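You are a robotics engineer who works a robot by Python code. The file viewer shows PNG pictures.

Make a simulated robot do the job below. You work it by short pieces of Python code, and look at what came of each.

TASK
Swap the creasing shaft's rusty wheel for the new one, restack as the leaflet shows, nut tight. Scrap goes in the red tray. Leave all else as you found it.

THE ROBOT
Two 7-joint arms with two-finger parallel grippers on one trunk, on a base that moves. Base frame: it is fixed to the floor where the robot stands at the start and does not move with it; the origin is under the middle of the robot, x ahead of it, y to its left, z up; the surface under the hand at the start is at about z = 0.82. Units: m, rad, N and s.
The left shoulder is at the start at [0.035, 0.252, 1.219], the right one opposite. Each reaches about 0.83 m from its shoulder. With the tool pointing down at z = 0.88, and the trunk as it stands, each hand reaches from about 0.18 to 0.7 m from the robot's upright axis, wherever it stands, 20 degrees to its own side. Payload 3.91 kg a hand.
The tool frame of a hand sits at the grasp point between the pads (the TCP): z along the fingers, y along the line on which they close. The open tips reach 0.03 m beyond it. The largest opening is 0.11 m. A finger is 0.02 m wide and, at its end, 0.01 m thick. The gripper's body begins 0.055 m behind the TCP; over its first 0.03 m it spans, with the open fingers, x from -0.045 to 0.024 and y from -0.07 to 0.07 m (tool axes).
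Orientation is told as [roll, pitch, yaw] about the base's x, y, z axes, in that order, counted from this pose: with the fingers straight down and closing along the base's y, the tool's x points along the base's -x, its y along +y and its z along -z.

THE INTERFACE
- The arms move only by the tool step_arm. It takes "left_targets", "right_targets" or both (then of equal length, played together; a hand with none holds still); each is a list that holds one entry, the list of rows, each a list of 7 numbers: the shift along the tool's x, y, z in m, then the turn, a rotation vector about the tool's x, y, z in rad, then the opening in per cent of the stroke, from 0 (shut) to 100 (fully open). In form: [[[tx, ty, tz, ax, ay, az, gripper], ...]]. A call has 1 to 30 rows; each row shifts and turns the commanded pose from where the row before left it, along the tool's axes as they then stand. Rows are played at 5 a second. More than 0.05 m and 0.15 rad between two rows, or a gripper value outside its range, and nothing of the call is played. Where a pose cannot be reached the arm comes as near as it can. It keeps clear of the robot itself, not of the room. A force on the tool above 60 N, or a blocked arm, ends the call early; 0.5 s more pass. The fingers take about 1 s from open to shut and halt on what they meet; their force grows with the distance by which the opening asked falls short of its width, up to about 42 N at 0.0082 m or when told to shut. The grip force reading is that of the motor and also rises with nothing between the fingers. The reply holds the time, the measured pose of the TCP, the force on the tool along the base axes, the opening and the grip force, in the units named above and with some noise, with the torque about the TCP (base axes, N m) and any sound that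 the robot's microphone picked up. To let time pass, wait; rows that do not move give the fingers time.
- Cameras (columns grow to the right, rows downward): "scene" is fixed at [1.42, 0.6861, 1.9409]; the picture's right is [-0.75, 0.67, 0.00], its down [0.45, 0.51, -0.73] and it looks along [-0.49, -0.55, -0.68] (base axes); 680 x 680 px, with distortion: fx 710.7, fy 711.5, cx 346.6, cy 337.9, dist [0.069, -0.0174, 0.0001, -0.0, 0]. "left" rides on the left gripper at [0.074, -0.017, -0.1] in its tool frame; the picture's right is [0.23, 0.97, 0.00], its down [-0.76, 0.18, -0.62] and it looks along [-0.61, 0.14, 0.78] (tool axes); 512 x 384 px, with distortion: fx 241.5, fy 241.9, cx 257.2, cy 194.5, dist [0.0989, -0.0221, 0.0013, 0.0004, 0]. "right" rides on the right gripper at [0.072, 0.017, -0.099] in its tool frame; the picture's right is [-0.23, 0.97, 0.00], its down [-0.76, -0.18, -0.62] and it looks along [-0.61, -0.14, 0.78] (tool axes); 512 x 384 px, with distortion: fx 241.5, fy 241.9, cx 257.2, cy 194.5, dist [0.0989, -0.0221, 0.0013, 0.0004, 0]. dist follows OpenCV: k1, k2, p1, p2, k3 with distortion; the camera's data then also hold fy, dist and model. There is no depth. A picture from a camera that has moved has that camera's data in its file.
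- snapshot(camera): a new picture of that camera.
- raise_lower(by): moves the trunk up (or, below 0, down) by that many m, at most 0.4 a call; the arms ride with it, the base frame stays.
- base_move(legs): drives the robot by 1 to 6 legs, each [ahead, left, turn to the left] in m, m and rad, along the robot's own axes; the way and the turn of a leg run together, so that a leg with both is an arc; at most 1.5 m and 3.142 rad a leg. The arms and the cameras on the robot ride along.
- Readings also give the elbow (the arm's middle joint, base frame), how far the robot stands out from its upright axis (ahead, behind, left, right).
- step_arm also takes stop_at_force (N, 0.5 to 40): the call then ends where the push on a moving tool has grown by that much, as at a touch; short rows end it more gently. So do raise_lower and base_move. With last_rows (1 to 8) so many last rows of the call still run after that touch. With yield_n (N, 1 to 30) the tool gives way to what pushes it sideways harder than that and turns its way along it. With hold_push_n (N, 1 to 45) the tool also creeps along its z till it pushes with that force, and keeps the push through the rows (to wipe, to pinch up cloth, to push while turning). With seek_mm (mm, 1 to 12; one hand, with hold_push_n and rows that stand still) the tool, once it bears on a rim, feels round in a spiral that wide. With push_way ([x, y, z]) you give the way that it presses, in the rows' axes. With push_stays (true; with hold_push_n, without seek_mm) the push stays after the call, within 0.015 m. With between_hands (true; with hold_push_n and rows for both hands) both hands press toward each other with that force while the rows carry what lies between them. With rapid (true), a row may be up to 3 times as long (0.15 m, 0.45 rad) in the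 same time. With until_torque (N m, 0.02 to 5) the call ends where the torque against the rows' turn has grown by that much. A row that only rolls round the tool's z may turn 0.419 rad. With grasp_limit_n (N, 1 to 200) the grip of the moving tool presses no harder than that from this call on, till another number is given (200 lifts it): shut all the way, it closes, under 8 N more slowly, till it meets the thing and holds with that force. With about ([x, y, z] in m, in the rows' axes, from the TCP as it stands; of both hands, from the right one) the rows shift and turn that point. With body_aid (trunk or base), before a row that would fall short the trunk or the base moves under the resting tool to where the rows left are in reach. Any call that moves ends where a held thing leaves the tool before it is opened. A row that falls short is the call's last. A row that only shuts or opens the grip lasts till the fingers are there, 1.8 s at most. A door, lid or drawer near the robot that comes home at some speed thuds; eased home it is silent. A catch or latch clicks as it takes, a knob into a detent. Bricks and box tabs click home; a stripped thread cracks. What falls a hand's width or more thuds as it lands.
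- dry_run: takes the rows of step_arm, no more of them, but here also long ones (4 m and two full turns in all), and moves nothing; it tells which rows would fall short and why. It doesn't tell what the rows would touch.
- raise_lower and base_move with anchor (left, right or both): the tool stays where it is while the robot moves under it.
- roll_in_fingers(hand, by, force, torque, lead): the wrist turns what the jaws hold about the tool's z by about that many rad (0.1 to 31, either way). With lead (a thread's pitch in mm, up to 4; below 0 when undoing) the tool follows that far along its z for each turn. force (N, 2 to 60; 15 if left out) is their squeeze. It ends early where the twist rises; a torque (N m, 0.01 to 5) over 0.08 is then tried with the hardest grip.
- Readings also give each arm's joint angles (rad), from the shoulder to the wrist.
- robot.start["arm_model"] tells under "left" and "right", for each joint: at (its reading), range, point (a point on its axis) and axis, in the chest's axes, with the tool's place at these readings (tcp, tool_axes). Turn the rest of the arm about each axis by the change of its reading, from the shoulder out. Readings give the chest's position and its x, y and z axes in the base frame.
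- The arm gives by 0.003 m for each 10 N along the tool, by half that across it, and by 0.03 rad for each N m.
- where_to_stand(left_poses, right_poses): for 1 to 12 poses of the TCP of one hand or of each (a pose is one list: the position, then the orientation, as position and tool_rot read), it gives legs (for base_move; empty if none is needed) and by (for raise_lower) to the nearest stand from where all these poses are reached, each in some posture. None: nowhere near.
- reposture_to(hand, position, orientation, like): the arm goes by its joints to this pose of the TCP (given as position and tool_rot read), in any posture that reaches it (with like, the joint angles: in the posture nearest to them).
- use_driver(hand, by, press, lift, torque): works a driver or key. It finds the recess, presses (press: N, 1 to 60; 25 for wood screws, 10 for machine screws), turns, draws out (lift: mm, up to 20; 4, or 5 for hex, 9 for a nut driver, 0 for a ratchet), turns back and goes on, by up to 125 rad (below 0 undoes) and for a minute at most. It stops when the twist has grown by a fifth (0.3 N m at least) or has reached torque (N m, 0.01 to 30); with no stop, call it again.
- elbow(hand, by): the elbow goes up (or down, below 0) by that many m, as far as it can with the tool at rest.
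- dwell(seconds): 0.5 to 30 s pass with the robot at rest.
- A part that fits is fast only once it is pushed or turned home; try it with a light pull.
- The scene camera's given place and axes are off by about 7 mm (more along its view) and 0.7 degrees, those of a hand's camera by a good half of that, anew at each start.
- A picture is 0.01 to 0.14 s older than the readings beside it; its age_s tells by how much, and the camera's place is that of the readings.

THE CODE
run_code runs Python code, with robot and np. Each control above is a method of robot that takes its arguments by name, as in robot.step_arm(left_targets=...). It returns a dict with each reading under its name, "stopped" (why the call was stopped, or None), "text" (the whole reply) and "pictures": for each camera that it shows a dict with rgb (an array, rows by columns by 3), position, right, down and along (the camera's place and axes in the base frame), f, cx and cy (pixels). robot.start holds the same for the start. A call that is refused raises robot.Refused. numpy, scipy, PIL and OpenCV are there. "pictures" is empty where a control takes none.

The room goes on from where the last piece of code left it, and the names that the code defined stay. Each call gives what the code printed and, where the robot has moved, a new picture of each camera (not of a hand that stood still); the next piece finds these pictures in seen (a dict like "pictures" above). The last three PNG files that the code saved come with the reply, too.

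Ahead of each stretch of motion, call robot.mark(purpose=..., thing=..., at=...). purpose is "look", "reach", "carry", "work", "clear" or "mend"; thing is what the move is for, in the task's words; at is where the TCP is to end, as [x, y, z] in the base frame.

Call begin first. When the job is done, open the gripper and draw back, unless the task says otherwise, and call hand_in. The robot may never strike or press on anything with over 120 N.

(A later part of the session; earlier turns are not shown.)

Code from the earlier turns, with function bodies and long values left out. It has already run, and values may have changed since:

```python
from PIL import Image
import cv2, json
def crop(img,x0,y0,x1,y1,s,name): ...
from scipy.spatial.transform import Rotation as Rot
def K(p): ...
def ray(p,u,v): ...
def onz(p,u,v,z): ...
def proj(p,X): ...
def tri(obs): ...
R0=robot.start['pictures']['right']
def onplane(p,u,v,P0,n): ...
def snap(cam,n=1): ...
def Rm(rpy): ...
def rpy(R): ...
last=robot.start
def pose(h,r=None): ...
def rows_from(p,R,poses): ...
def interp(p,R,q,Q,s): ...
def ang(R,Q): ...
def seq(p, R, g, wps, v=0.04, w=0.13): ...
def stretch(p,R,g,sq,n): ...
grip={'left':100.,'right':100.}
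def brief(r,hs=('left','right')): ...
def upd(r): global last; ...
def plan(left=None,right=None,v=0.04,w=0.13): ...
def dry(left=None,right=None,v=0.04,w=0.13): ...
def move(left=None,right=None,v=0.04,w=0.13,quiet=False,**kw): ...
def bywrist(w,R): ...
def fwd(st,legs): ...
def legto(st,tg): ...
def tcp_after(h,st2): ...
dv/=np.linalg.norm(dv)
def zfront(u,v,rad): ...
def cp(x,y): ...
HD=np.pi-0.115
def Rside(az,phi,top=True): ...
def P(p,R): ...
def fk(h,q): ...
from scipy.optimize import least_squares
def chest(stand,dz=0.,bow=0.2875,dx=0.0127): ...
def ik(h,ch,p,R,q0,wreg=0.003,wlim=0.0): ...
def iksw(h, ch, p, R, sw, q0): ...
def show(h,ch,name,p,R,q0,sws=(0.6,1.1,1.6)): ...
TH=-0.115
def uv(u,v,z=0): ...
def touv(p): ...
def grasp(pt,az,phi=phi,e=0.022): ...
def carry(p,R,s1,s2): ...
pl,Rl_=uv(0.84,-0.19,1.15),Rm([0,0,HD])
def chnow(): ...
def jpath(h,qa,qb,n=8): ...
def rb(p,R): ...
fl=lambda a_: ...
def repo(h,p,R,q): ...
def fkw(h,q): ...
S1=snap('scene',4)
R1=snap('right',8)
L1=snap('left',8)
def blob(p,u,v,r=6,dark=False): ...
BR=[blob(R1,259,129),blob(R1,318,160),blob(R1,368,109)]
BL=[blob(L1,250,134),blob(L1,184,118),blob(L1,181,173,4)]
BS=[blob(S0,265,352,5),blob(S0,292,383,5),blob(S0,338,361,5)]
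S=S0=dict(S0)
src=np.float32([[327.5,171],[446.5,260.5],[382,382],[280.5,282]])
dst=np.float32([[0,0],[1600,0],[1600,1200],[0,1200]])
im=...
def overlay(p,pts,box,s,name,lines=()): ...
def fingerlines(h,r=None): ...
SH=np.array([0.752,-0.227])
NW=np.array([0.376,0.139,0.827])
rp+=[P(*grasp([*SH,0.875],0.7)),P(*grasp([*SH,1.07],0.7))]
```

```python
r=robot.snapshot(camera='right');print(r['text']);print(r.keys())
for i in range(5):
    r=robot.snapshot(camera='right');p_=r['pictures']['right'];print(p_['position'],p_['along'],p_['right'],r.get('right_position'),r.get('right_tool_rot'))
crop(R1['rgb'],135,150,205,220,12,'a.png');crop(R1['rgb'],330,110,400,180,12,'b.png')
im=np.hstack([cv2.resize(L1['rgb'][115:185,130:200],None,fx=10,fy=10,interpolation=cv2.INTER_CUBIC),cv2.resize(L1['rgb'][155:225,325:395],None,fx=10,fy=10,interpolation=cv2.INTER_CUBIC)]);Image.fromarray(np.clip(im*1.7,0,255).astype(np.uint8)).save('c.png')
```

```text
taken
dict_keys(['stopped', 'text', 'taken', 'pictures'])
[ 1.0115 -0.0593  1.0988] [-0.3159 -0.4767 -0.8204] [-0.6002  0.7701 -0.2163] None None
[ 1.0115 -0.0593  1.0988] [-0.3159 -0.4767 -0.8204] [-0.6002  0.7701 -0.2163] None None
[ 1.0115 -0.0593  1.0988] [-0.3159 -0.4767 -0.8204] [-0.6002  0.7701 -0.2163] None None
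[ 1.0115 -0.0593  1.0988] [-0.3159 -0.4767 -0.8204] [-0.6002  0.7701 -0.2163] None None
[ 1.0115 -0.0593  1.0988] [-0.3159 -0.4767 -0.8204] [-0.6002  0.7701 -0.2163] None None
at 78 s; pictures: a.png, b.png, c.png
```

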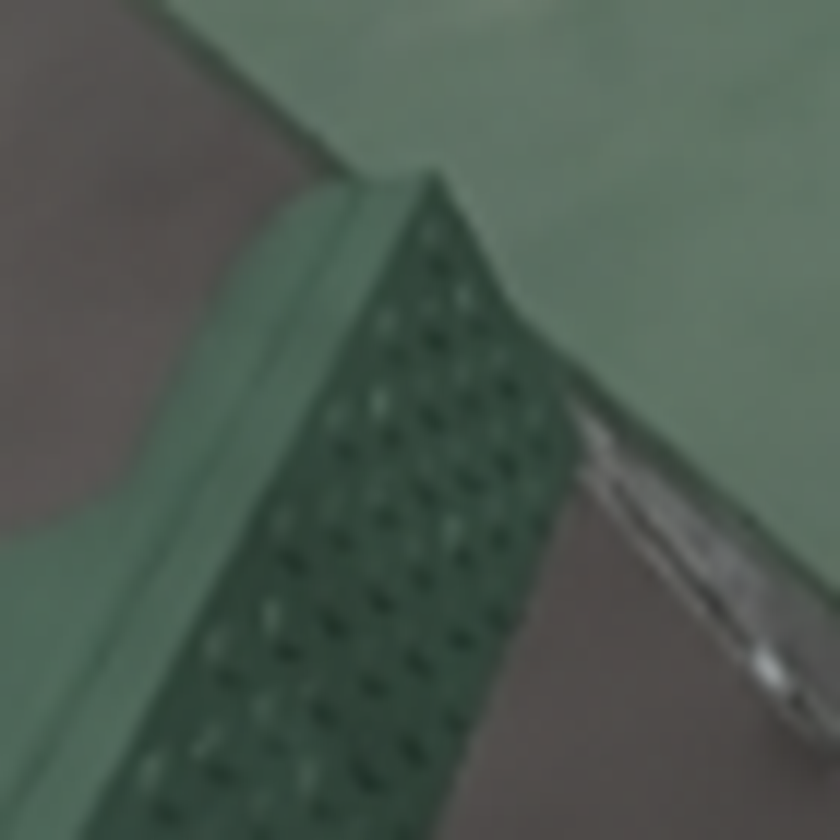

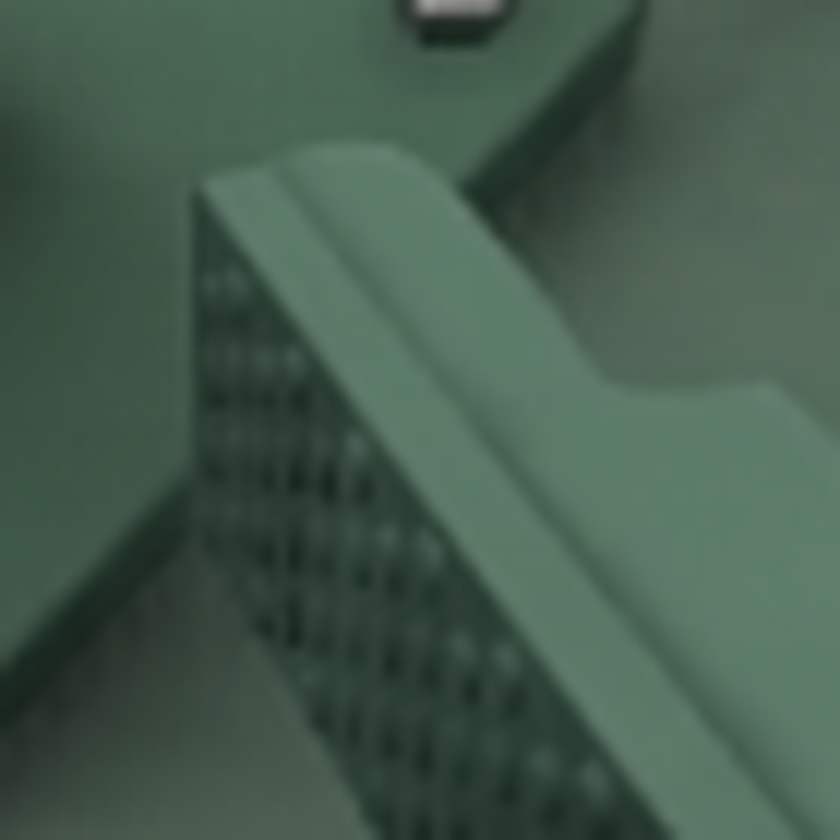

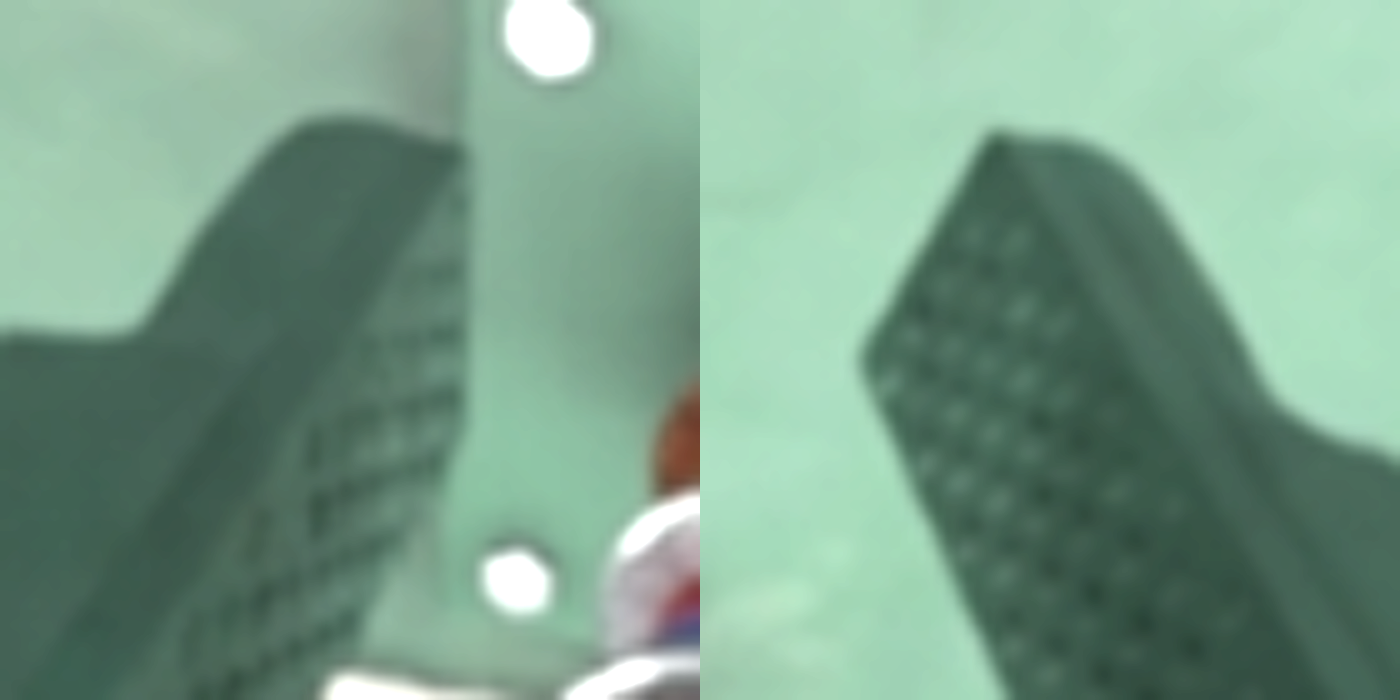

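```python
def camR(p): return Rot.from_matrix(np.stack([p['right'],p['down'],p['along']],1)).as_matrix()
mounts={'left':[],'right':[]}
def addmount(h,r,p_):
    p,R=pose(h,r);mounts[h].append((R.T@(p_['position']-p),R.T@camR(p_)))
for h,p_ in (('right',R1),('left',L1)):
    addmount(h,last,p_);addmount(h,robot.start,robot.start['pictures'][h])
def M0(h):
    t=np.mean([m[0] for m in mounts[h]]+[{'left':[0.074,-0.017,-0.1],'right':[0.072,0.017,-0.099]}[h]]*2,0)
    return t,Rot.from_matrix(np.array([m[1] for m in mounts[h]])).mean().as_matrix()
def upd(r):
    global last
    last={**last,**{k:v for k,v in r.items() if k!='pictures'}}
    for h in ('left','right'):
        if h in r.get('pictures',{}) and h+'_position' in r: addmount(h,r,r['pictures'][h])
    return r
cal={'left':np.zeros(6),'right':np.zeros(6),'scene':np.zeros(6)}
def fix(p,c,d=None):
    d=cal[c] if d is None else d;Rc=camR(p);R2=Rc@Rot.from_rotvec(d[3:]).as_matrix();q=dict(p)
    q['position']=p['position']+Rc@d[:3];q['right'],q['down'],q['along']=R2.T;return q
def toolpose(p,h):
    t,M=M0(h);R=camR(p)@M.T;return p['position']-R@t,R
def screw(p,u,v):
    g=cv2.GaussianBlur(cv2.cvtColor(p['rgb'],cv2.COLOR_RGB2GRAY).astype(np.float32),(0,0),0.5);return g[v-15:v+15,u-15:u+15]
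ims=[screw(R1,*x) for x in [(94,280),(159,269),(329,242),(413,231)]]+[screw(L1,*x) for x in [(119,244),(204,255),(380,283),(448,295)]]
ims=[cv2.resize((i-i.min())/(i.max()-i.min())*255,None,fx=10,fy=10,interpolation=cv2.INTER_CUBIC).clip(0,255).astype(np.uint8) for i in ims]
Image.fromarray(np.vstack([np.hstack(ims[:4]),np.hstack(ims[4:])])).save('a.png')
crop(R0['rgb'],265,155,335,225,12,'b.png')
print(M0('left'),M0('right'))
```

```text
(array([ 0.0738, -0.0167, -0.1003]), array([[ 0.2263, -0.7617, -0.6071],
       [ 0.9741,  0.1773,  0.1406],
       [ 0.0005, -0.6231,  0.7821]])) (array([ 0.0718,  0.017 , -0.0983]), array([[-0.2273, -0.7616, -0.6069],
       [ 0.9738, -0.1783, -0.1411],
       [-0.0007, -0.623 ,  0.7822]]))
at 78 s; pictures: a.png, b.png
```

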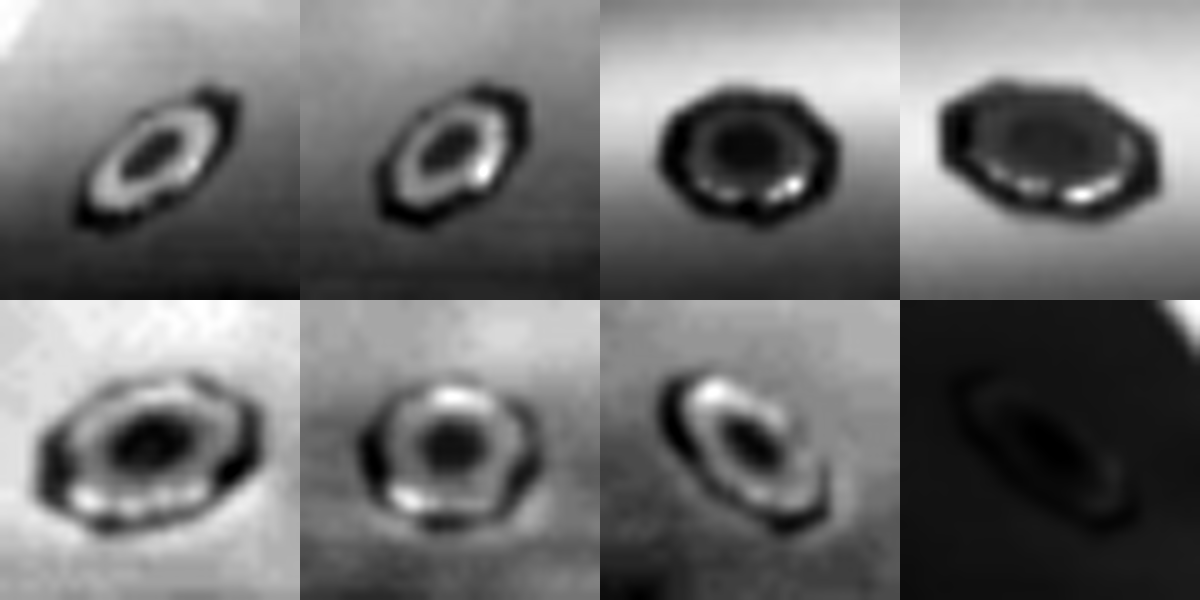

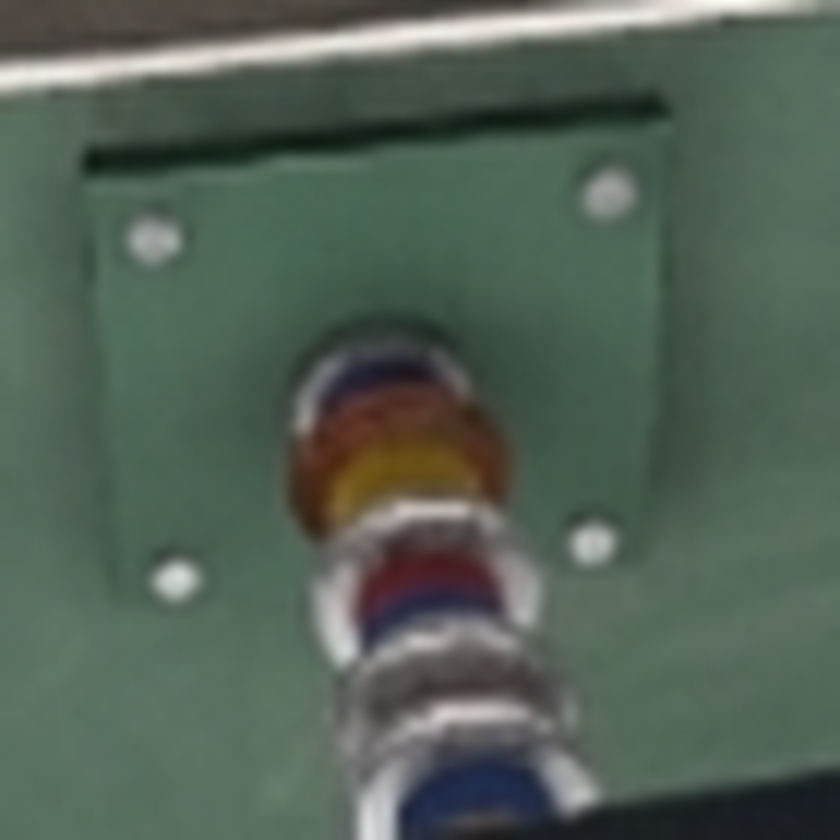

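```python
gobs={'right':(R1,[(170.6,163.7),(183.3,186.6),(345.8,124.7),(345.3,153.3),(94.3,280.5),(158.8,269.1),(328.4,242.1),(412.5,230.5)]),
      'left':(L1,[(176.3,129.3),(176.1,157),(354,167.3),(340.3,190.7),(118.5,243.8),(203.6,254.7),(379,282.8),(446.8,294.5)])}
bobs=[('right',R1,{0:BR[0],1:BR[1],2:BR[2]},1),('left',L1,{0:BL[0],1:BL[1],2:BL[2],3:blob(L1,238,184,4)},1),('scene',S0,{0:BS[0],1:BS[1],2:BS[2]},1),
      ('right',R0,{3:(277.2,174.5),2:(315.2,170.6),1:(313.9,199.8),0:(279.2,202.8)},0.5)]
pobs=[]  # (name,cam,pic,uv)
pinit={}
def bolts(w):
    c=np.array([w[0],w[1],w[2]]);a_=np.array([np.cos(w[3]),np.sin(w[3]),0]);b_=np.array([-a_[1],a_[0],0])
    return np.array([c+w[4]*(i*a_+j*b_) for i,j in((1,-1),(1,1),(-1,1),(-1,-1))])
def gpts(g):
    hw,zt_,o,sx,sz,ya,yb=g
    return np.array([[hw,-o,zt_],[-hw,-o,zt_],[hw,o,zt_],[-hw,o,zt_],[sx,-ya,sz],[sx,-yb,sz],[sx,yb,sz],[sx,ya,sz]])
def BA(verbose=True):
    global PL,G,PT
    names=list(pinit)
    x0=np.r_[cal['left'],cal['right'],cal['scene'],[0.752,-0.227,0.834,TH,0.058],[0.009,0.03,0.055,0.024,-0.06,0.045,0.022],np.array([pinit[n_] for n_ in names]).ravel()]
    def f(x,split=False):
        d={'left':x[:6],'right':x[6:12],'scene':x[12:18]};w=x[18:23];g=x[23:30];pts=dict(zip(names,x[30:].reshape(-1,3)));out=[]
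        for h,(p_,o) in gobs.items():
            tp,tR=toolpose(p_,h);out.append(('g'+h,(proj(fix(p_,h,d[h]),tp+gpts(g)@tR.T)-o).ravel()/0.6))
        B=bolts(w)
        for c,p_,o,wt in bobs:
            out.append(('b'+c,(np.atleast_2d(proj(fix(p_,c,d[c]),B[list(o)]))-list(o.values())).ravel()/0.4*wt))
        for n_,c,p_,o in pobs:
            out.append((n_+c,(proj(fix(p_,c,d[c]),pts[n_])-o)/0.6))
        out.append(('prior',np.r_[x[:3]/0.003,x[3:6]/0.006,x[6:9]/0.003,x[9:12]/0.006,x[12:15]/0.007,x[15:18]/0.01,(g[0]-0.01)/0.001,(g[1]-0.03)/0.001,(g[2]-0.055)/0.0005,(g[3]-0.024)/0.003]))
        return out if split else np.concatenate([o[1] for o in out])
    s=least_squares(f,x0,x_scale=0.01,loss='soft_l1',f_scale=2);x=s.x;cov=np.sqrt(np.diag(np.linalg.pinv(s.jac.T@s.jac)))
    cal['left'],cal['right'],cal['scene']=x[:6],x[6:12],x[12:18];PL=x[18:23];G=x[23:30];PT=dict(zip(names,x[30:].reshape(-1,3)))
    if verbose:
        for n_,o in f(x,True): print(n_,o.round(1))
    print(cal,'\nplate',PL,'+-',cov[18:23],'\ngrip',G,'\n',PT)
BA()
```

```text
gright [-0.4 -0.5 -0.7 -0.4 -0.4 -0.   0.4 -0.3  0.1  0.2  0.3  0.1  0.2  0.  -0.4  0.2]
gleft [ 0.2 -0.  -0.6  1.3 -0.7  0.5 -0.2  0.  -0.5  0.   0.3  0.4  0.5 -0.6  0.  -0.5]
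bright [ 0.1  0.1  1.3 -0.6  0.2  0.1]
bleft [ 0.9 -0.2  0.4 -0.9  0.1 -0.1 -0.3  0.2]
bscene [ 0.4 -0.   0.2 -0.2 -0.7  0.2]
bright [-0.5  0.3 -0.2  0.6 -0.3  0.5 -0.5  0.4]
prior [-1.9 -0.6 -1.1  0.7  0.3 -0.8 -0.1  0.1 -2.8  0.   0.3  1.1 -0.3  0.1  0.5 -0.4 -0.5  0.2 -0.6  0.7 -0.3 -0.5]
{'left': array([-0.0058, -0.0019, -0.0032,  0.0044,  0.0017, -0.0047]), 'right': array([-0.0004,  0.0003, -0.0085,  0.0002,  0.0018,  0.0063]), 'scene': array([-0.002 ,  0.0009,  0.0035, -0.0037, -0.0051,  0.0021])} 
plate [ 0.7583 -0.2214  0.8383 -0.1245  0.0581] +- [0.0009 0.001  0.001  0.0039 0.0003] 
grip [ 0.0094  0.0307  0.0549  0.0224 -0.0615  0.0453  0.0249] 
 {}
at 78 s; pictures: none, as the robot has not moved
```

```python
SH=PL[:2].copy()
Rc=fix(R1,'right');Sc=fix(S0,'scene');Lc=fix(L1,'left')
def circ(c,r,z,n=48): t_=np.linspace(0,2*np.pi,n+1);return np.stack([c[0]+r*np.cos(t_),c[1]+r*np.sin(t_),np.full(n+1,z)],1)
def zr(p,u,v,rad,c=None):
    c=SH if c is None else c;d=ray(p,u,v);o=p['position'][:2]-c;A=d[:2]@d[:2];B=2*o@d[:2];C_=o@o-rad**2;t_=(-B-np.sqrt(B*B-4*A*C_))/2/A;return p['position'][2]+t_*d[2]
def lat(p,u,v,c=None):
    c=SH if c is None else c;d=ray(p,u,v)[:2];d/=np.linalg.norm(d);o=c-p['position'][:2];return d[0]*o[1]-d[1]*o[0]
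c2=lambda x,y:(272+x/10-.5,y/10-.5)
for nm,a_,b_ in [('blue7',(203,540),(528,480)),('yellow',(238,930),(522,890)),('w8',(100,345),(635,215)),('w5',(148,730),(608,680)),('rust',(180,1020),(594,965)),('red9',(178,250),(541,150))]:
    l1,l2=lat(Rc,*c2(*a_)),lat(Rc,*c2(*b_));print(nm,'dia %.4f off %.4f'%(abs(l1-l2),(l1+l2)/2))
for nm,xy,rad in [('w10 top',(300,48),.0265),('w10 bot',(310,208),.0265),('red9 bot',(330,300),.018),('w8 top',(330,345),.0265),('w8 bot',(335,490),.0265),('blue7 bot',(345,630),.018),('red6 bot',(355,728),.018),('w5 top',(355,775),.0265),('w5 bot',(360,872),.0265),('yel bot',(375,1040),.018),('rust top',(378,1085),.0265),('rust bot',(380,1158),.0265)]:
    print(nm,round(zr(Rc,*c2(*xy),rad),4))
c3=lambda x,y:(240+x/6-.5,y/6-.5)
print('blue2 bot',zr(Rc,*c3(420,741),.018),'collar top',zr(Rc,*c3(420,757),.023),'collar bot',zr(Rc,*c3(420,793),.023))
for nm,(x,y),rad in [('nut top',(320,250),.0195),('nut bot',(322,305),.0195),('wash bot',(325,345),.0235),('blue11 bot',(335,435),.018)]:
    print(nm,zr(Sc,*cp(x,y),rad))
print('tip',onplane(Sc,*cp(318,178),[*SH,0],np.array([*dv,0])))
B=bolts(PL);print(onplane(Rc,*c3(483,1050),B[1]+(B[1]-B[3])/2*(0.0735/0.058-1),np.array([1,1,0])),onplane(Rc,*c3(483,1085),B[1]+(B[1]-B[3])/2*(0.0735/0.058-1),np.array([1,1,0])))
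print('new wheel',onz(Sc,540.5,365.3,0.836))
```

```text
blue7 dia 0.0375 off -0.0003
yellow dia 0.0379 off -0.0001
w8 dia 0.0570 off 0.0000
w5 dia 0.0565 off 0.0002
rust dia 0.0569 off 0.0001
red9 dia 0.0379 off -0.0001
w10 top 0.9957
w10 bot 0.9828
red9 bot 0.9705
w8 top 0.9705
w8 bot 0.9565
blue7 bot 0.9364
red6 bot 0.9245
w5 top 0.9241
w5 bot 0.9114
yel bot 0.8801
rust top 0.8796
rust bot 0.8674
blue2 bot 0.8459797115106458 collar top 0.8454579301569292 collar bot 0.8336081323455864
nut top 1.0421832347441589
nut bot 1.0280540577931279
wash bot 1.0209775216651138
blue11 bot 0.9924611999366882
tip [ 0.758  -0.2212  1.0448]
[ 0.8402 -0.1573  0.832 ] [ 0.8403 -0.1573  0.8184]
new wheel [0.3892 0.1454 0.836 ]
at 78 s; pictures: none, as the robot has not moved
```

```python
NW=np.array([0.389,0.1454,0.828])
x,y,hd=last['robot x, y, heading'];fw=np.array([np.cos(hd),np.sin(hd),0]);lf=np.array([-np.sin(hd),np.cos(hd),0]);S1c=fix(S1,'scene')
for uvp in [(158,660),(103,595),(75,365),(105,155)]:
    for off in (-0.1,0.):
        X=onplane(S1c,*uvp,np.array([x,y,0])+lf*off,lf);print(uvp,off,'ahead %.2f z %.2f'%((X-[x,y,0])@fw,X[2]))
crop(S1['rgb'],0,380,300,680,3,'a.png')
for u,v,d in ((1.27,-0.03,0.3),(1.29,-0.03,0.2),(1.25,-0.03,0.55)):
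    ch=chest((*uv(u,v)[:2],HD+d));print(u,v,d)
    for az_ in (0.7,):
        show('right',ch,'high',*grasp([*SH,1.06],az_),np.array([0.5,0.9,-0.7,1.7,0.5,-1,-2.2]),(1.2,))
        show('right',ch,'low',*grasp([*SH,0.873],az_),np.array([0.5,0.9,-0.7,1.7,0.5,-1,-2.2]),(1.2,))
    show('right',ch,'park',*grasp(uv(0.86,0.03,0.828),0.7),np.array([0.5,0.9,-0.7,1.7,0.5,-1,-2.2]),(1.2,))
    show('right',ch,'park',*grasp(uv(0.72,0.06,0.828),0.7),np.array([0.5,0.9,-0.7,1.7,0.5,-1,-2.2]),(1.2,))
    show('right',ch,'tray',*grasp(uv(0.87,0.34,0.84),-0.3),np.array([0.,0.9,-0.,1.7,0.,-1,-2.2]),(1.2,))
    show('right',ch,'new',*grasp(NW,-0.05),np.array([0.5,0.9,-0.7,1.7,0.5,-1,-2.2]),(1.2,))
    show('left',ch,'nut',[*SH,1.05],Rl_,np.array([1.5,0.6,-1.2,1.6,1.4,-1.2,0.8]),(1.7,))
```

```text
(158, 660) -0.1 ahead 0.11 z 0.30
(158, 660) 0.0 ahead 0.13 z 0.09
(103, 595) -0.1 ahead 0.07 z 0.66
(103, 595) 0.0 ahead 0.08 z 0.50
(75, 365) -0.1 ahead 0.16 z 1.20
(75, 365) 0.0 ahead 0.19 z 1.11
(105, 155) -0.1 ahead 0.29 z 1.49
(105, 155) 0.0 ahead 0.33 z 1.43
1.27 -0.03 0.3
high     sw1.2 [ 1.41  0.58 -1.22  2.22  0.46 -1.41 -2.06] err 0.000 [0.89 0.17 1.1 ] m 0.29
low      sw1.2 [ 1.11  0.58 -1.43  1.97  0.02 -1.06 -1.94] err 0.000 [0.94 0.18 1.02] m 0.55
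park     sw1.2 [ 0.35  0.95 -0.95  2.27 -0.26 -0.82 -2.07] err 0.000 [1.1  0.31 1.01] m 0.24
park     sw1.2 [ 0.48  0.89 -0.7   1.93  0.31 -0.58 -2.54] err 0.000 [1.07 0.3  1.  ] m 0.46
tray     sw1.2 [-0.59  0.51  0.24  2.36 -0.34 -0.91 -2.  ] err 0.000 [1.35 0.27 1.01] m 0.16
new      sw1.2 [ 1.36  0.31 -0.77  0.19  0.38 -0.27 -2.57] err 0.035 [0.88 0.09 1.08] m 0.15
nut      sw1.7 [ 1.96  0.02 -1.66  1.24  1.7  -1.52  0.91] err 0.000 [ 0.94 -0.47  1.25] m 0.43
1.29 -0.03 0.2
high     sw1.2 [ 1.45  0.47 -1.25  2.07  0.51 -1.3  -2.15] err 0.000 [0.93 0.17 1.1 ] m 0.44
low      sw1.2 [ 1.17  0.47 -1.45  1.83  0.1  -0.96 -2.02] err 0.000 [0.97 0.17 1.02] m 0.69
park     sw1.2 [ 0.59  0.89 -1.1   2.17 -0.12 -0.78 -2.14] err 0.000 [1.12 0.31 1.  ] m 0.34
park     sw1.2 [ 0.74  0.82 -0.92  1.79  0.42 -0.55 -2.61] err 0.000 [1.08 0.29 1.01] m 0.39
tray     sw1.2 [-0.38  0.75  0.03  2.29 -0.31 -1.02 -1.9 ] err 0.000 [1.33 0.31 1.01] m 0.22
new      sw1.2 [ 1.39  0.21 -0.78  0.19  0.33 -0.26 -2.57] err 0.075 [0.92 0.09 1.09] m 0.15
nut      sw1.7 [ 1.96  0.13 -1.67  1.27  1.7  -1.52  0.93] err 0.000 [ 0.94 -0.47  1.25] m 0.49
1.25 -0.03 0.55
high     sw1.2 [ 1.26  0.82 -1.09  2.49  0.4  -1.61 -1.94] err 0.000 [0.82 0.16 1.09] m 0.03
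low      sw1.2 [ 0.88  0.81 -1.29  2.2  -0.13 -1.22 -1.82] err 0.000 [0.88 0.18 1.02] m 0.31
park     sw1.2 [-0.34  0.86 -0.41  2.4  -0.49 -0.79 -2.04] err 0.000 [1.1  0.31 1.02] m 0.11
park     sw1.2 [-0.2   0.82 -0.06  2.14  0.22 -0.58 -2.58] err 0.000 [1.07 0.3  1.  ] m 0.37
tray     sw1.2 [-0.7  -0.19  0.65  2.4   0.02 -0.57 -2.63] err 0.000 [1.36 0.11 1.02] m 0.12
new      sw1.2 [ 0.99  0.8  -0.71  0.82  0.27 -0.52 -2.17] err 0.000 [0.85 0.17 1.05] m 0.79
nut      sw1.7 [ 1.95 -0.29 -1.64  1.    1.7  -1.54  0.74] err 0.000 [ 0.98 -0.43  1.25] m 0.11
at 78 s; pictures: a.png
```

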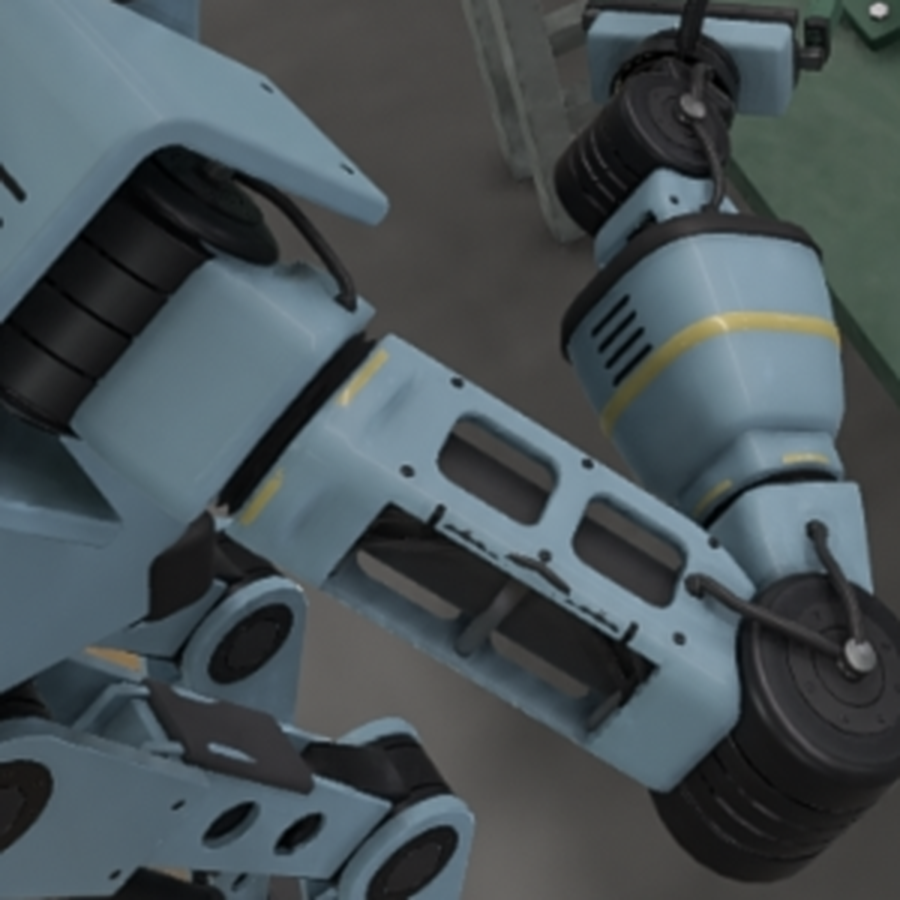

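```python
F=(*uv(1.27,-0.025)[:2],HD+0.28-2*np.pi);st=last['robot x, y, heading']
print(legto(st,F))
for h in ('left','right'):
    p,R=carry(*pose(h),st,F);print(h,touv(p),p[2],'to shaft',np.linalg.norm(p[:2]-SH))
    for o in ([0,0.06,0.03],[0,-0.06,0.03],[0.074,0,-0.1]): q=p+R@o;print('   ',np.linalg.norm(q[:2]-SH).round(3),q[2].round(3))
print(touv(SH))
```

```text
[0.13603000728336603, -0.06177914905605598, 0.10840734641020688]
left [ 0.8152 -0.2034] 1.149 to shaft 0.0793844660137485
    0.137 1.119
    0.032 1.119
    0.126 1.249
right [ 0.8272 -0.0268] 1.001 to shaft 0.11662698149901099
    0.118 0.992
    0.095 0.992
    0.188 1.102
[ 0.7787 -0.1329]
at 78 s; pictures: none, as the robot has not moved
```

```python
robot.mark(purpose="reach",thing="the nut (last step to the bench)",at=tcp_after('left',F))
r=upd(robot.base_move(legs=[legto(st,F)]));brief(r);print(r['robot x, y, heading'],touv(r['robot x, y, heading']),F)
R2=snap('right',6);L2=snap('left',6)
B=bolts(PL);print(proj(fix(R2,'right'),B),proj(fix(L2,'left'),B),proj(fix(L2,'left'),[*SH,1.045]))
```

```text
t=80.4 stopped=None
 left p=[0.7866, -0.2983, 1.1503] rot=[0.002, -0.001, 3.139] F=[-0.8, 0.1, -0.5] T=[0.03, 0.03, -0.01] open=0.1100 gf=0.0 elbow=[0.9691, -0.545, 1.3171] q=[2.176, 0.3, -1.641, 1.496, 1.866, -1.62, 1.025]
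 right p=[0.8173, -0.1222, 0.9995] rot=[0.004, 1.254, 0.848] F=[0.1, 0.2, 0.0] T=[-0.02, 0.01, 0.0] open=0.1100 gf=0.1 elbow=[1.025, 0.3081, 1.0383] q=[0.794, 0.96, -0.998, 2.368, 0.075, -0.67, -2.238]
[1.2538, -0.1748, -2.979] [ 1.2656 -0.0298] (np.float64(1.2587427088692125), np.float64(-0.17056316386780845), -2.976592653589793)
[[206.5367 189.3326]
 [255.8012 245.0389]
 [324.8947 184.7474]
 [266.9244 142.589 ]] [[257.7843  44.474 ]
 [174.47     5.5416]
 [165.2131  94.4289]
 [234.5249 120.0819]] [172.8642 126.6723]
at 80 s; pictures: scene, right, left
```

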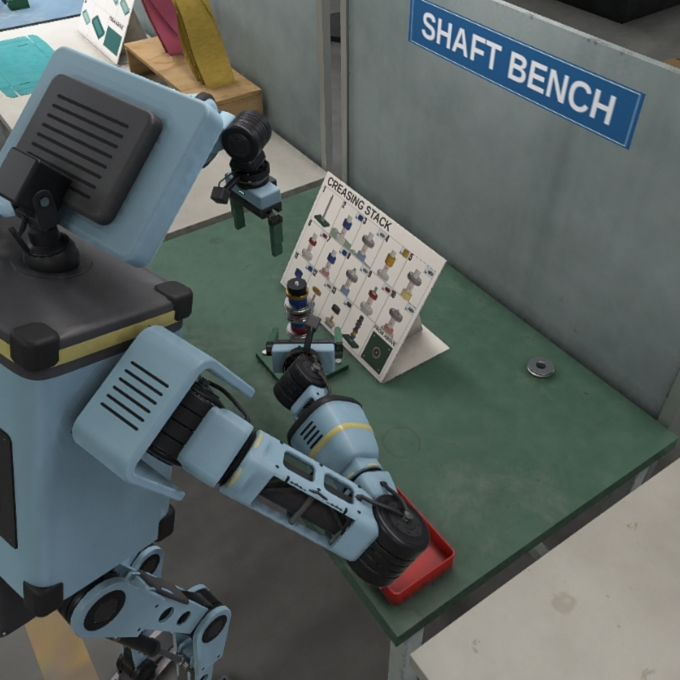

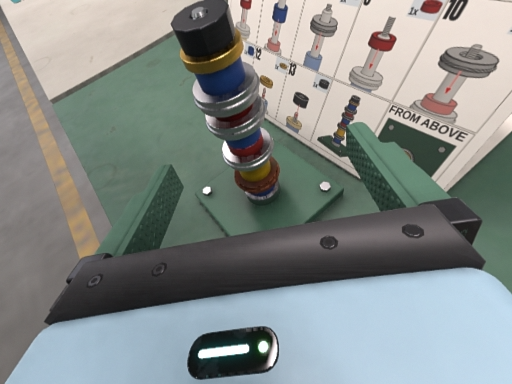

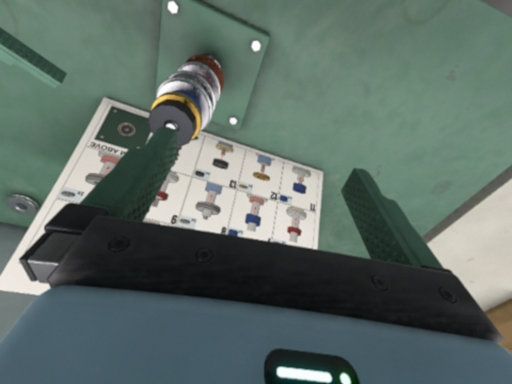

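```python
bobs+=[('right',R2,{0:blob(R2,207,190,7),2:blob(R2,325,186,7)},1),('left',L2,{0:blob(L2,256,45,7),1:blob(L2,173,7,7),3:blob(L2,233,121,6)},1)]
BA();SH=PL[:2].copy()
Rc=fix(R2,'right');Lc=fix(L2,'left')
lines=[circ(SH,0.02,1.042),circ(SH,0.0235,1.022),circ(SH,0.0235,1.016),circ(SH,0.0285,0.989),circ(SH,0.004,1.045)]
overlay(Rc,[],(160,0,290,130),8,'a.png',lines);crop(R2['rgb'],160,0,290,130,8,'b.png');overlay(Lc,[],(135,60,235,160),9,'c.png',lines)
```

```text
gright [-0.7 -0.8 -0.9 -0.5 -0.7 -0.2  0.  -0.3 -0.2  0.7  0.6  0.3  0.4 -0.1 -0.6 -0. ]
gleft [-0.1  1.  -0.6  2.4 -1.   0.  -0.3 -0.1 -0.3  0.6 -0.   0.6  0.2 -1.2  0.4 -1.3]
bright [ 0.4  0.1  1.3 -0.3 -0.   1. ]
bleft [-0.9  0.8 -0.8  0.6 -0.4  0.7 -1.4  0.7]
bscene [ 0.6 -0.   0.1 -0.2 -0.8  0.3]
bright [-0.5  0.3 -0.4  0.8 -0.7  0.5 -0.7  0.3]
bright [ 1.  -0.7  0.8 -0.6]
bleft [ 2.1 -1.5  2.7 -1.1  2.1 -0.9]
prior [-1.7 -0.5 -1.6  1.  -0.5 -0.1 -0.3  0.2 -3.4 -0.1  1.   1.1 -0.3  0.1  0.6 -0.4 -0.5  0.4 -0.4  0.6  0.7 -0.2]
{'left': array([-0.0051, -0.0015, -0.0049,  0.0059, -0.0027, -0.0009]), 'right': array([-0.001 ,  0.0006, -0.0101, -0.0005,  0.0058,  0.0067]), 'scene': array([-0.0022,  0.001 ,  0.0042, -0.0041, -0.0045,  0.0037])} 
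plate [ 0.759  -0.2192  0.8394 -0.1276  0.0579] +- [0.0006 0.0008 0.0009 0.0032 0.0002] 
grip [ 0.0096  0.0306  0.0554  0.0234 -0.0631  0.0451  0.0247] 
 {}
at 80 s; pictures: a.png, b.png, c.png
```

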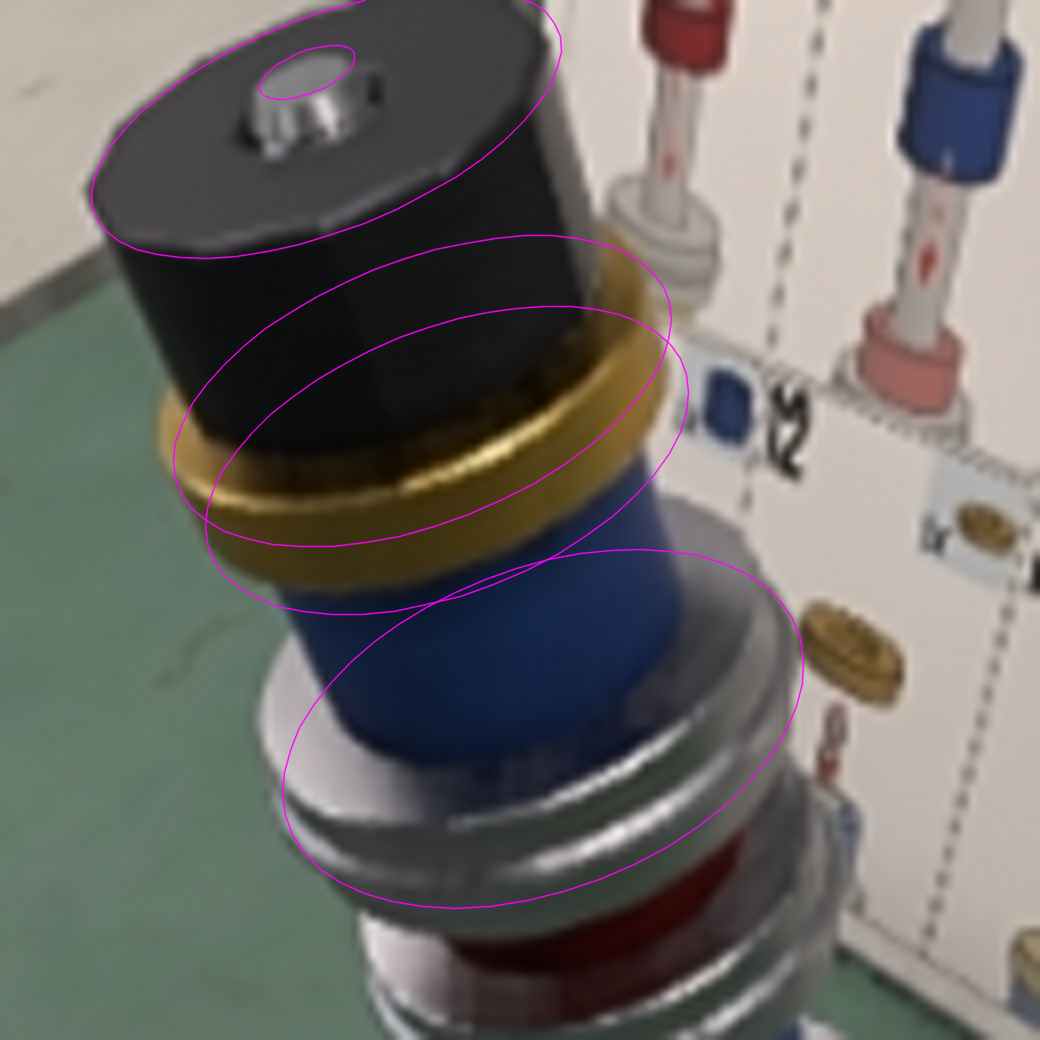

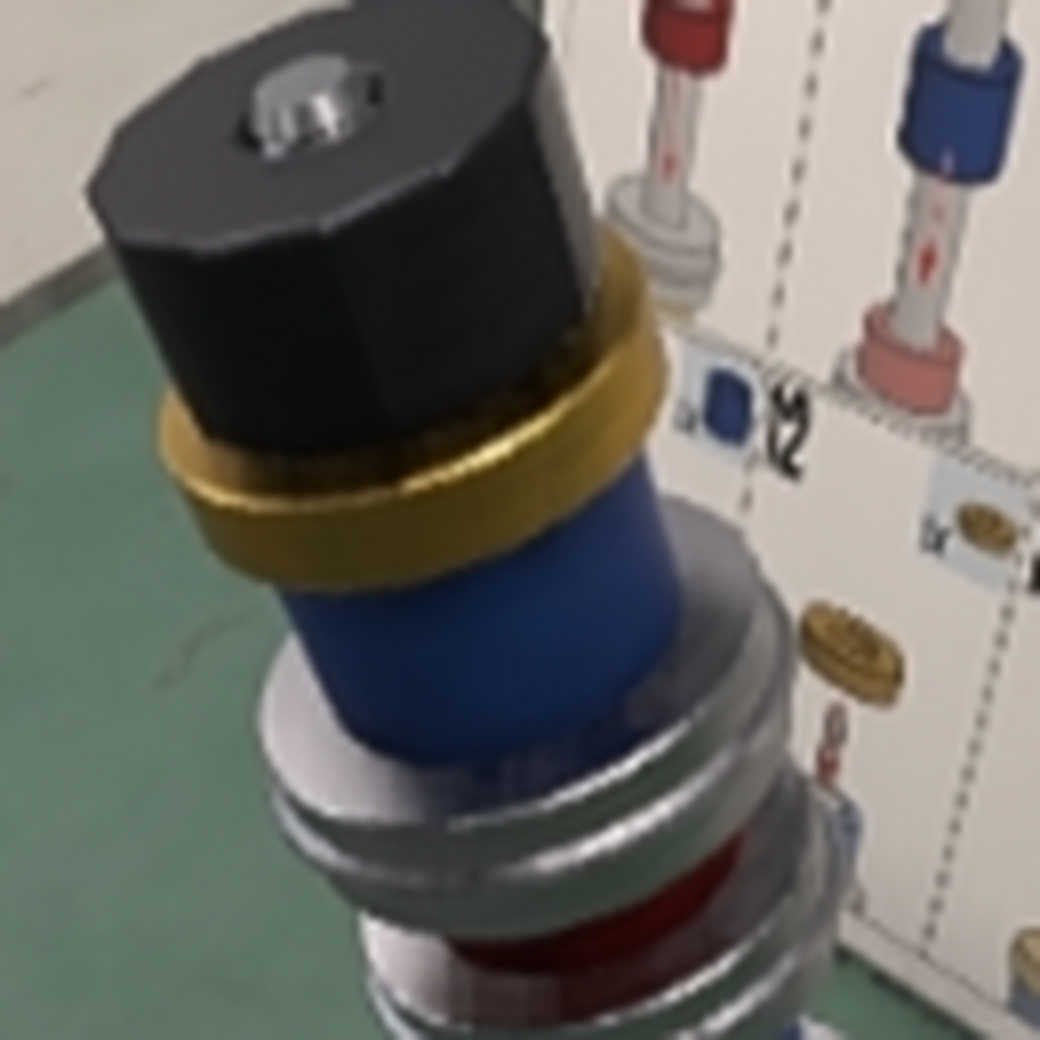

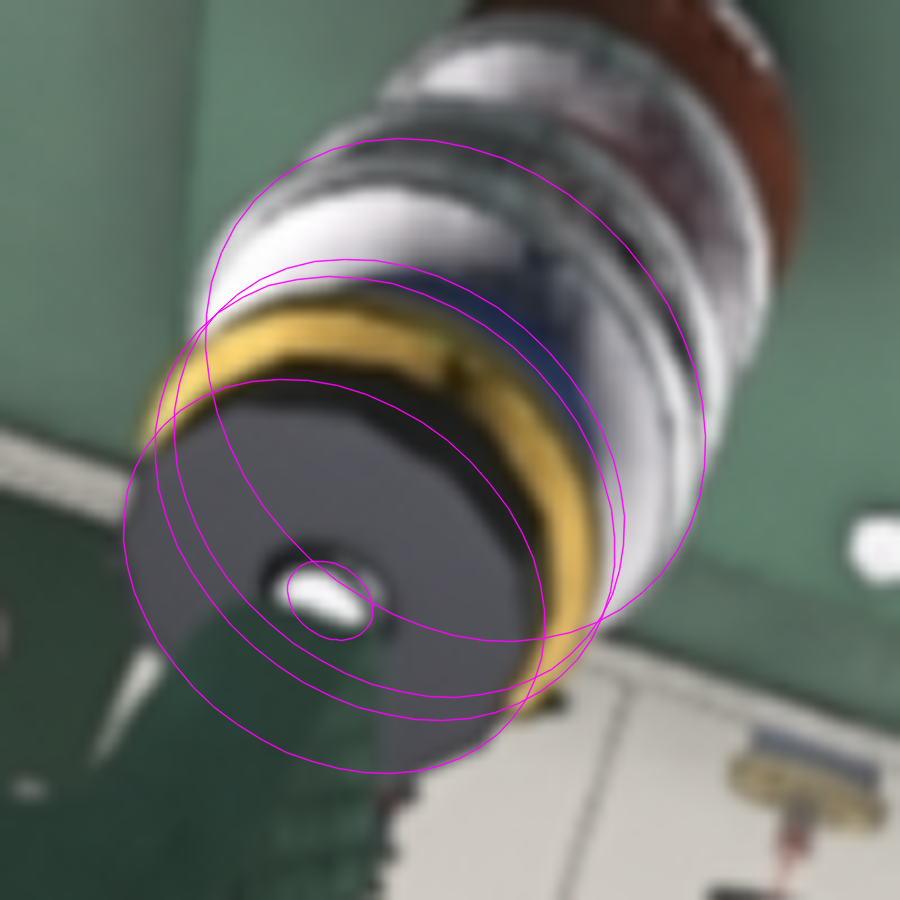

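```python
cs=[onz(Rc,160+x/8-.5,y/8-.5,1.042) for x,y in [(90,190),(203,248),(322,226),(447,172),(535,97),(549,42)]]
an=[np.arctan2(c[1]-SH[1],c[0]-SH[0]) for c in cs];print(np.degrees(an)%30,[np.linalg.norm(c[:2]-SH).round(4) for c in cs])
a0=np.angle(np.mean(np.exp(12j*np.array(an))))/12   # corner azimuth
flat=a0+np.pi/12
yawN=flat+np.round((np.pi-flat)/(np.pi/6))*np.pi/6;print(yawN)
robot.mark(purpose="reach",thing="the nut",at=[*fl(SH),1.057])
RN=Rm([0,0,yawN])
r=move(left=[([*(SH+[0.006,-0.016]),1.125],RN,70),([*SH,1.088],RN,56)],v=0.025)
L3=snap('left',6);R3=snap('right',4)
Lc=fix(L3,'left')
lines=[circ(SH,0.0195,1.042),circ(SH,0.023,1.024),circ(SH,0.004,1.045)]
overlay(Lc,[],(190,60,350,220),6,'c.png',lines)
```

```text
[20.6106 18.6705 20.1754 22.8591 25.4265 21.8455] [np.float64(0.0202), np.float64(0.0186), np.float64(0.0181), np.float64(0.0186), np.float64(0.0192), np.float64(0.0191)]
3.2560899694773586
t=81.8 stopped=None
 left p=[0.758, -0.2196, 1.0893] rot=[-0.002, 0.001, -3.031] F=[0.1, -1.0, -1.1] T=[0.0, -0.03, 0.02] open=0.0614 gf=0.0 elbow=[0.9405, -0.4702, 1.2845] q=[2.08, 0.058, -1.7, 1.276, 1.813, -1.524, 1.145]
at 82 s; pictures: scene, left, c.png
```

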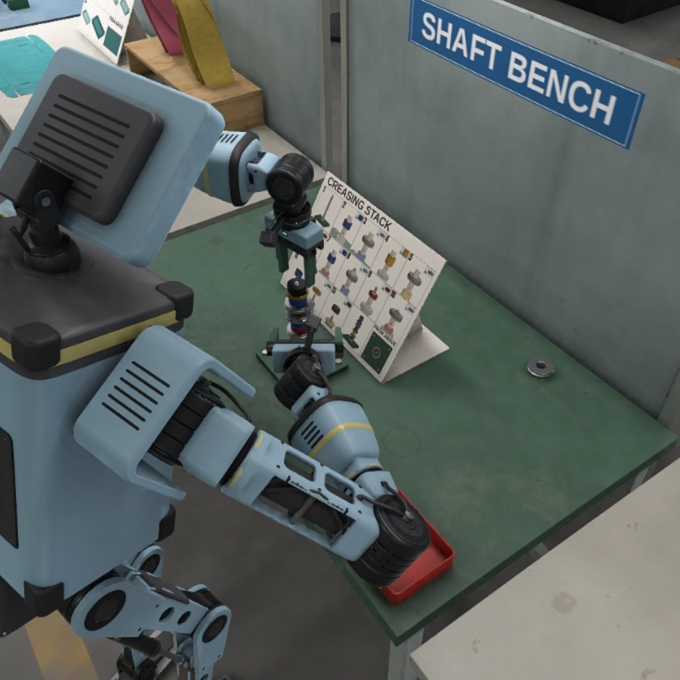

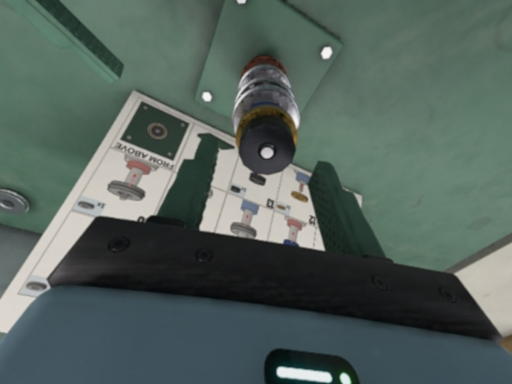

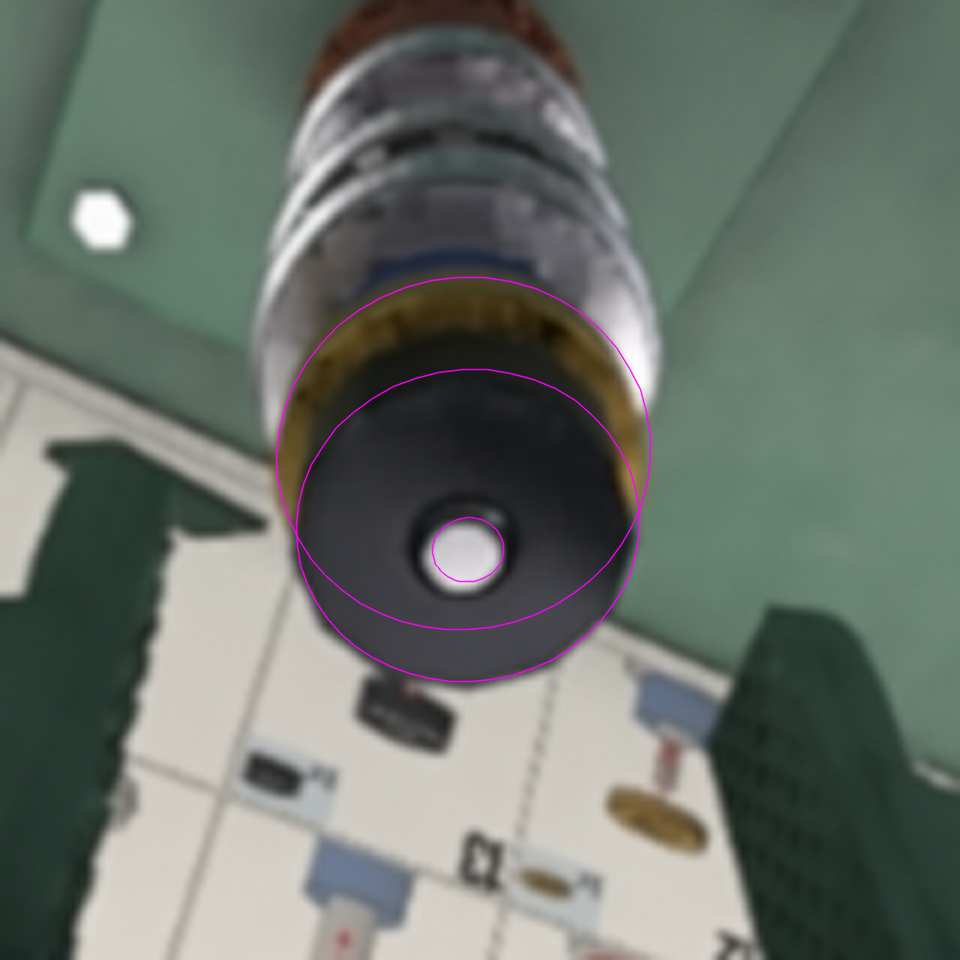

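```python
tipL3=(190+463/6-.5,60+555/6-.5);tipR2=(160+302/8-.5,84/8-.5)
pinit['tip']=[*SH,1.045];pobs+=[('tip','left',L3,tipL3),('tip','right',R2,tipR2),('tip','scene',S0,cp(318,178))]
bobs+=[('left',L3,{0:blob(L3,326,52,8),2:blob(L3,207,96,7)},1)]
# views from earlier stands count less
bobs[0]=bobs[0][:3]+(0.4,);bobs[1]=bobs[1][:3]+(0.4,);bobs[3]=bobs[3][:3]+(0.25,)
BA();SH=(PT['tip'][:2]*2+PL[:2])/3;print(SH)
r=move(left=[([*SH,1.0575],RN,50)],v=0.012)
def hold(h,g,n=1,**kw):
    r=upd(robot.step_arm(**{h+'_targets':[[[0,0,0,0,0,0,g]]*n]},**kw));grip[h]=g;return r
r=hold('left',0,4,grasp_limit_n=20);brief(r,['left']);print(r['text'])
```

```text
gright [-0.7 -0.6 -0.9 -0.3 -0.8  0.1 -0.1 -0.1 -0.2  0.6  0.6  0.3  0.5 -0.2 -0.6 -0.1]
gleft [-0.1  0.6 -0.7  2.  -1.1  0.2 -0.5 -0.  -0.3  0.4  0.   0.5  0.2 -0.9  0.3 -0.8]
bright [ 0.3 -0.   0.8 -0.3  0.2  0.3]
bleft [-0.9  0.9 -0.8  0.8 -0.7  0.7 -1.1  0.7]
bscene [ 0.7 -0.2  0.2 -0.5 -0.8  0.2]
bright [-0.1  0.7 -0.1  0.9 -0.3  0.7 -0.2  0.6]
bright [ 0.6  0.1  0.7 -0. ]
bleft [ 0.9 -1.   1.4 -0.9  0.9 -0.6]
bleft [-0.3  0.2 -0.1  0.5]
tipleft [ 0.8 -0.8]
tipright [ 0.9 -0.7]
tipscene [-0.2  0.7]
prior [-1.7 -0.8 -1.5  0.9 -0.3 -0.4 -0.4 -0.  -3.2  0.1  1.   1.1 -0.4  0.4  1.3 -0.3 -0.4  0.2 -0.4  1.8  1.1 -0.2]
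{'left': array([-0.0052, -0.0023, -0.0045,  0.0055, -0.0016, -0.0026]), 'right': array([-0.0011, -0.    , -0.0097,  0.0005,  0.006 ,  0.0066]), 'scene': array([-0.003 ,  0.0025,  0.009 , -0.0027, -0.0042,  0.0021])} 
plate [ 0.7592 -0.2188  0.841  -0.1266  0.0576] +- [0.0006 0.0007 0.0011 0.003  0.0002] 
grip [ 0.0096  0.0318  0.0555  0.0235 -0.0622  0.0453  0.0248] 
 {'tip': array([ 0.7593, -0.2188,  1.0451])}
[ 0.7593 -0.2188]
t=83.0 stopped=None
 left p=[0.7598, -0.2187, 1.0541] rot=[0.0, 0.001, -3.018] F=[-0.5, 0.2, -0.4] T=[-0.02, -0.02, 0.01] open=0.0552 gf=0.0 elbow=[0.9378, -0.468, 1.2692] q=[2.028, 0.061, -1.724, 1.3, 1.768, -1.478, 1.175]
t=84.6 stopped=None
 left p=[0.7597, -0.2188, 1.0543] rot=[0.0, 0.001, -3.018] F=[0.0, 0.3, 0.5] T=[0.02, -0.02, 0.0] open=0.0437 gf=20.4 elbow=[0.937, -0.4728, 1.2667] q=[2.028, 0.063, -1.724, 1.3, 1.768, -1.478, 1.175]
time: 84.6
left_position: [0.7597, -0.2188, 1.0543]
left_tool_rot: [0.0, 0.001, -3.018]
left_ft_force: [0.0, 0.3, 0.5]
left_mean force: [0.01, -0.16, 0.12]
left_torque: [0.02, -0.02, 0.0]
left_opening: 0.0437
left_finger_force: 20.4
left_joint angles: [2.028, 0.063, -1.724, 1.3, 1.768, -1.478, 1.175]
left_elbow: [0.937, -0.4728, 1.2667]
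right_position: [0.8167, -0.1237, 1.0004]
right_tool_rot: [0.0, 1.252, 0.847]
right_ft_force: [-0.1, 0.1, 0.4]
right_mean force: [0.03, 0.07, 0.03]
right_torque: [0.0, 0.04, 0.0]
right_opening: 0.11
right_finger_force: 0.1
right_joint angles: [0.796, 0.96, -0.998, 2.37, 0.075, -0.672, -2.238]
right_elbow: [1.0247, 0.3057, 1.0399]
left joints allow a turn about the tool's z of: [4.189, -1.92]
trunk travel left (down, up): [-0.472, 0.042]
robot x, y, heading: [1.2536, -0.1748, -2.978]
stands out: [0.547, 0.28, 0.315, 0.584]
chest position: [1.2422, -0.1728, 1.2231]
chest axes: [[-0.9444, -0.1572, -0.2886], [0.1642, -0.9864, 0.0], [-0.2847, -0.0474, 0.9574]]
at 85 s; pictures: scene, left
```

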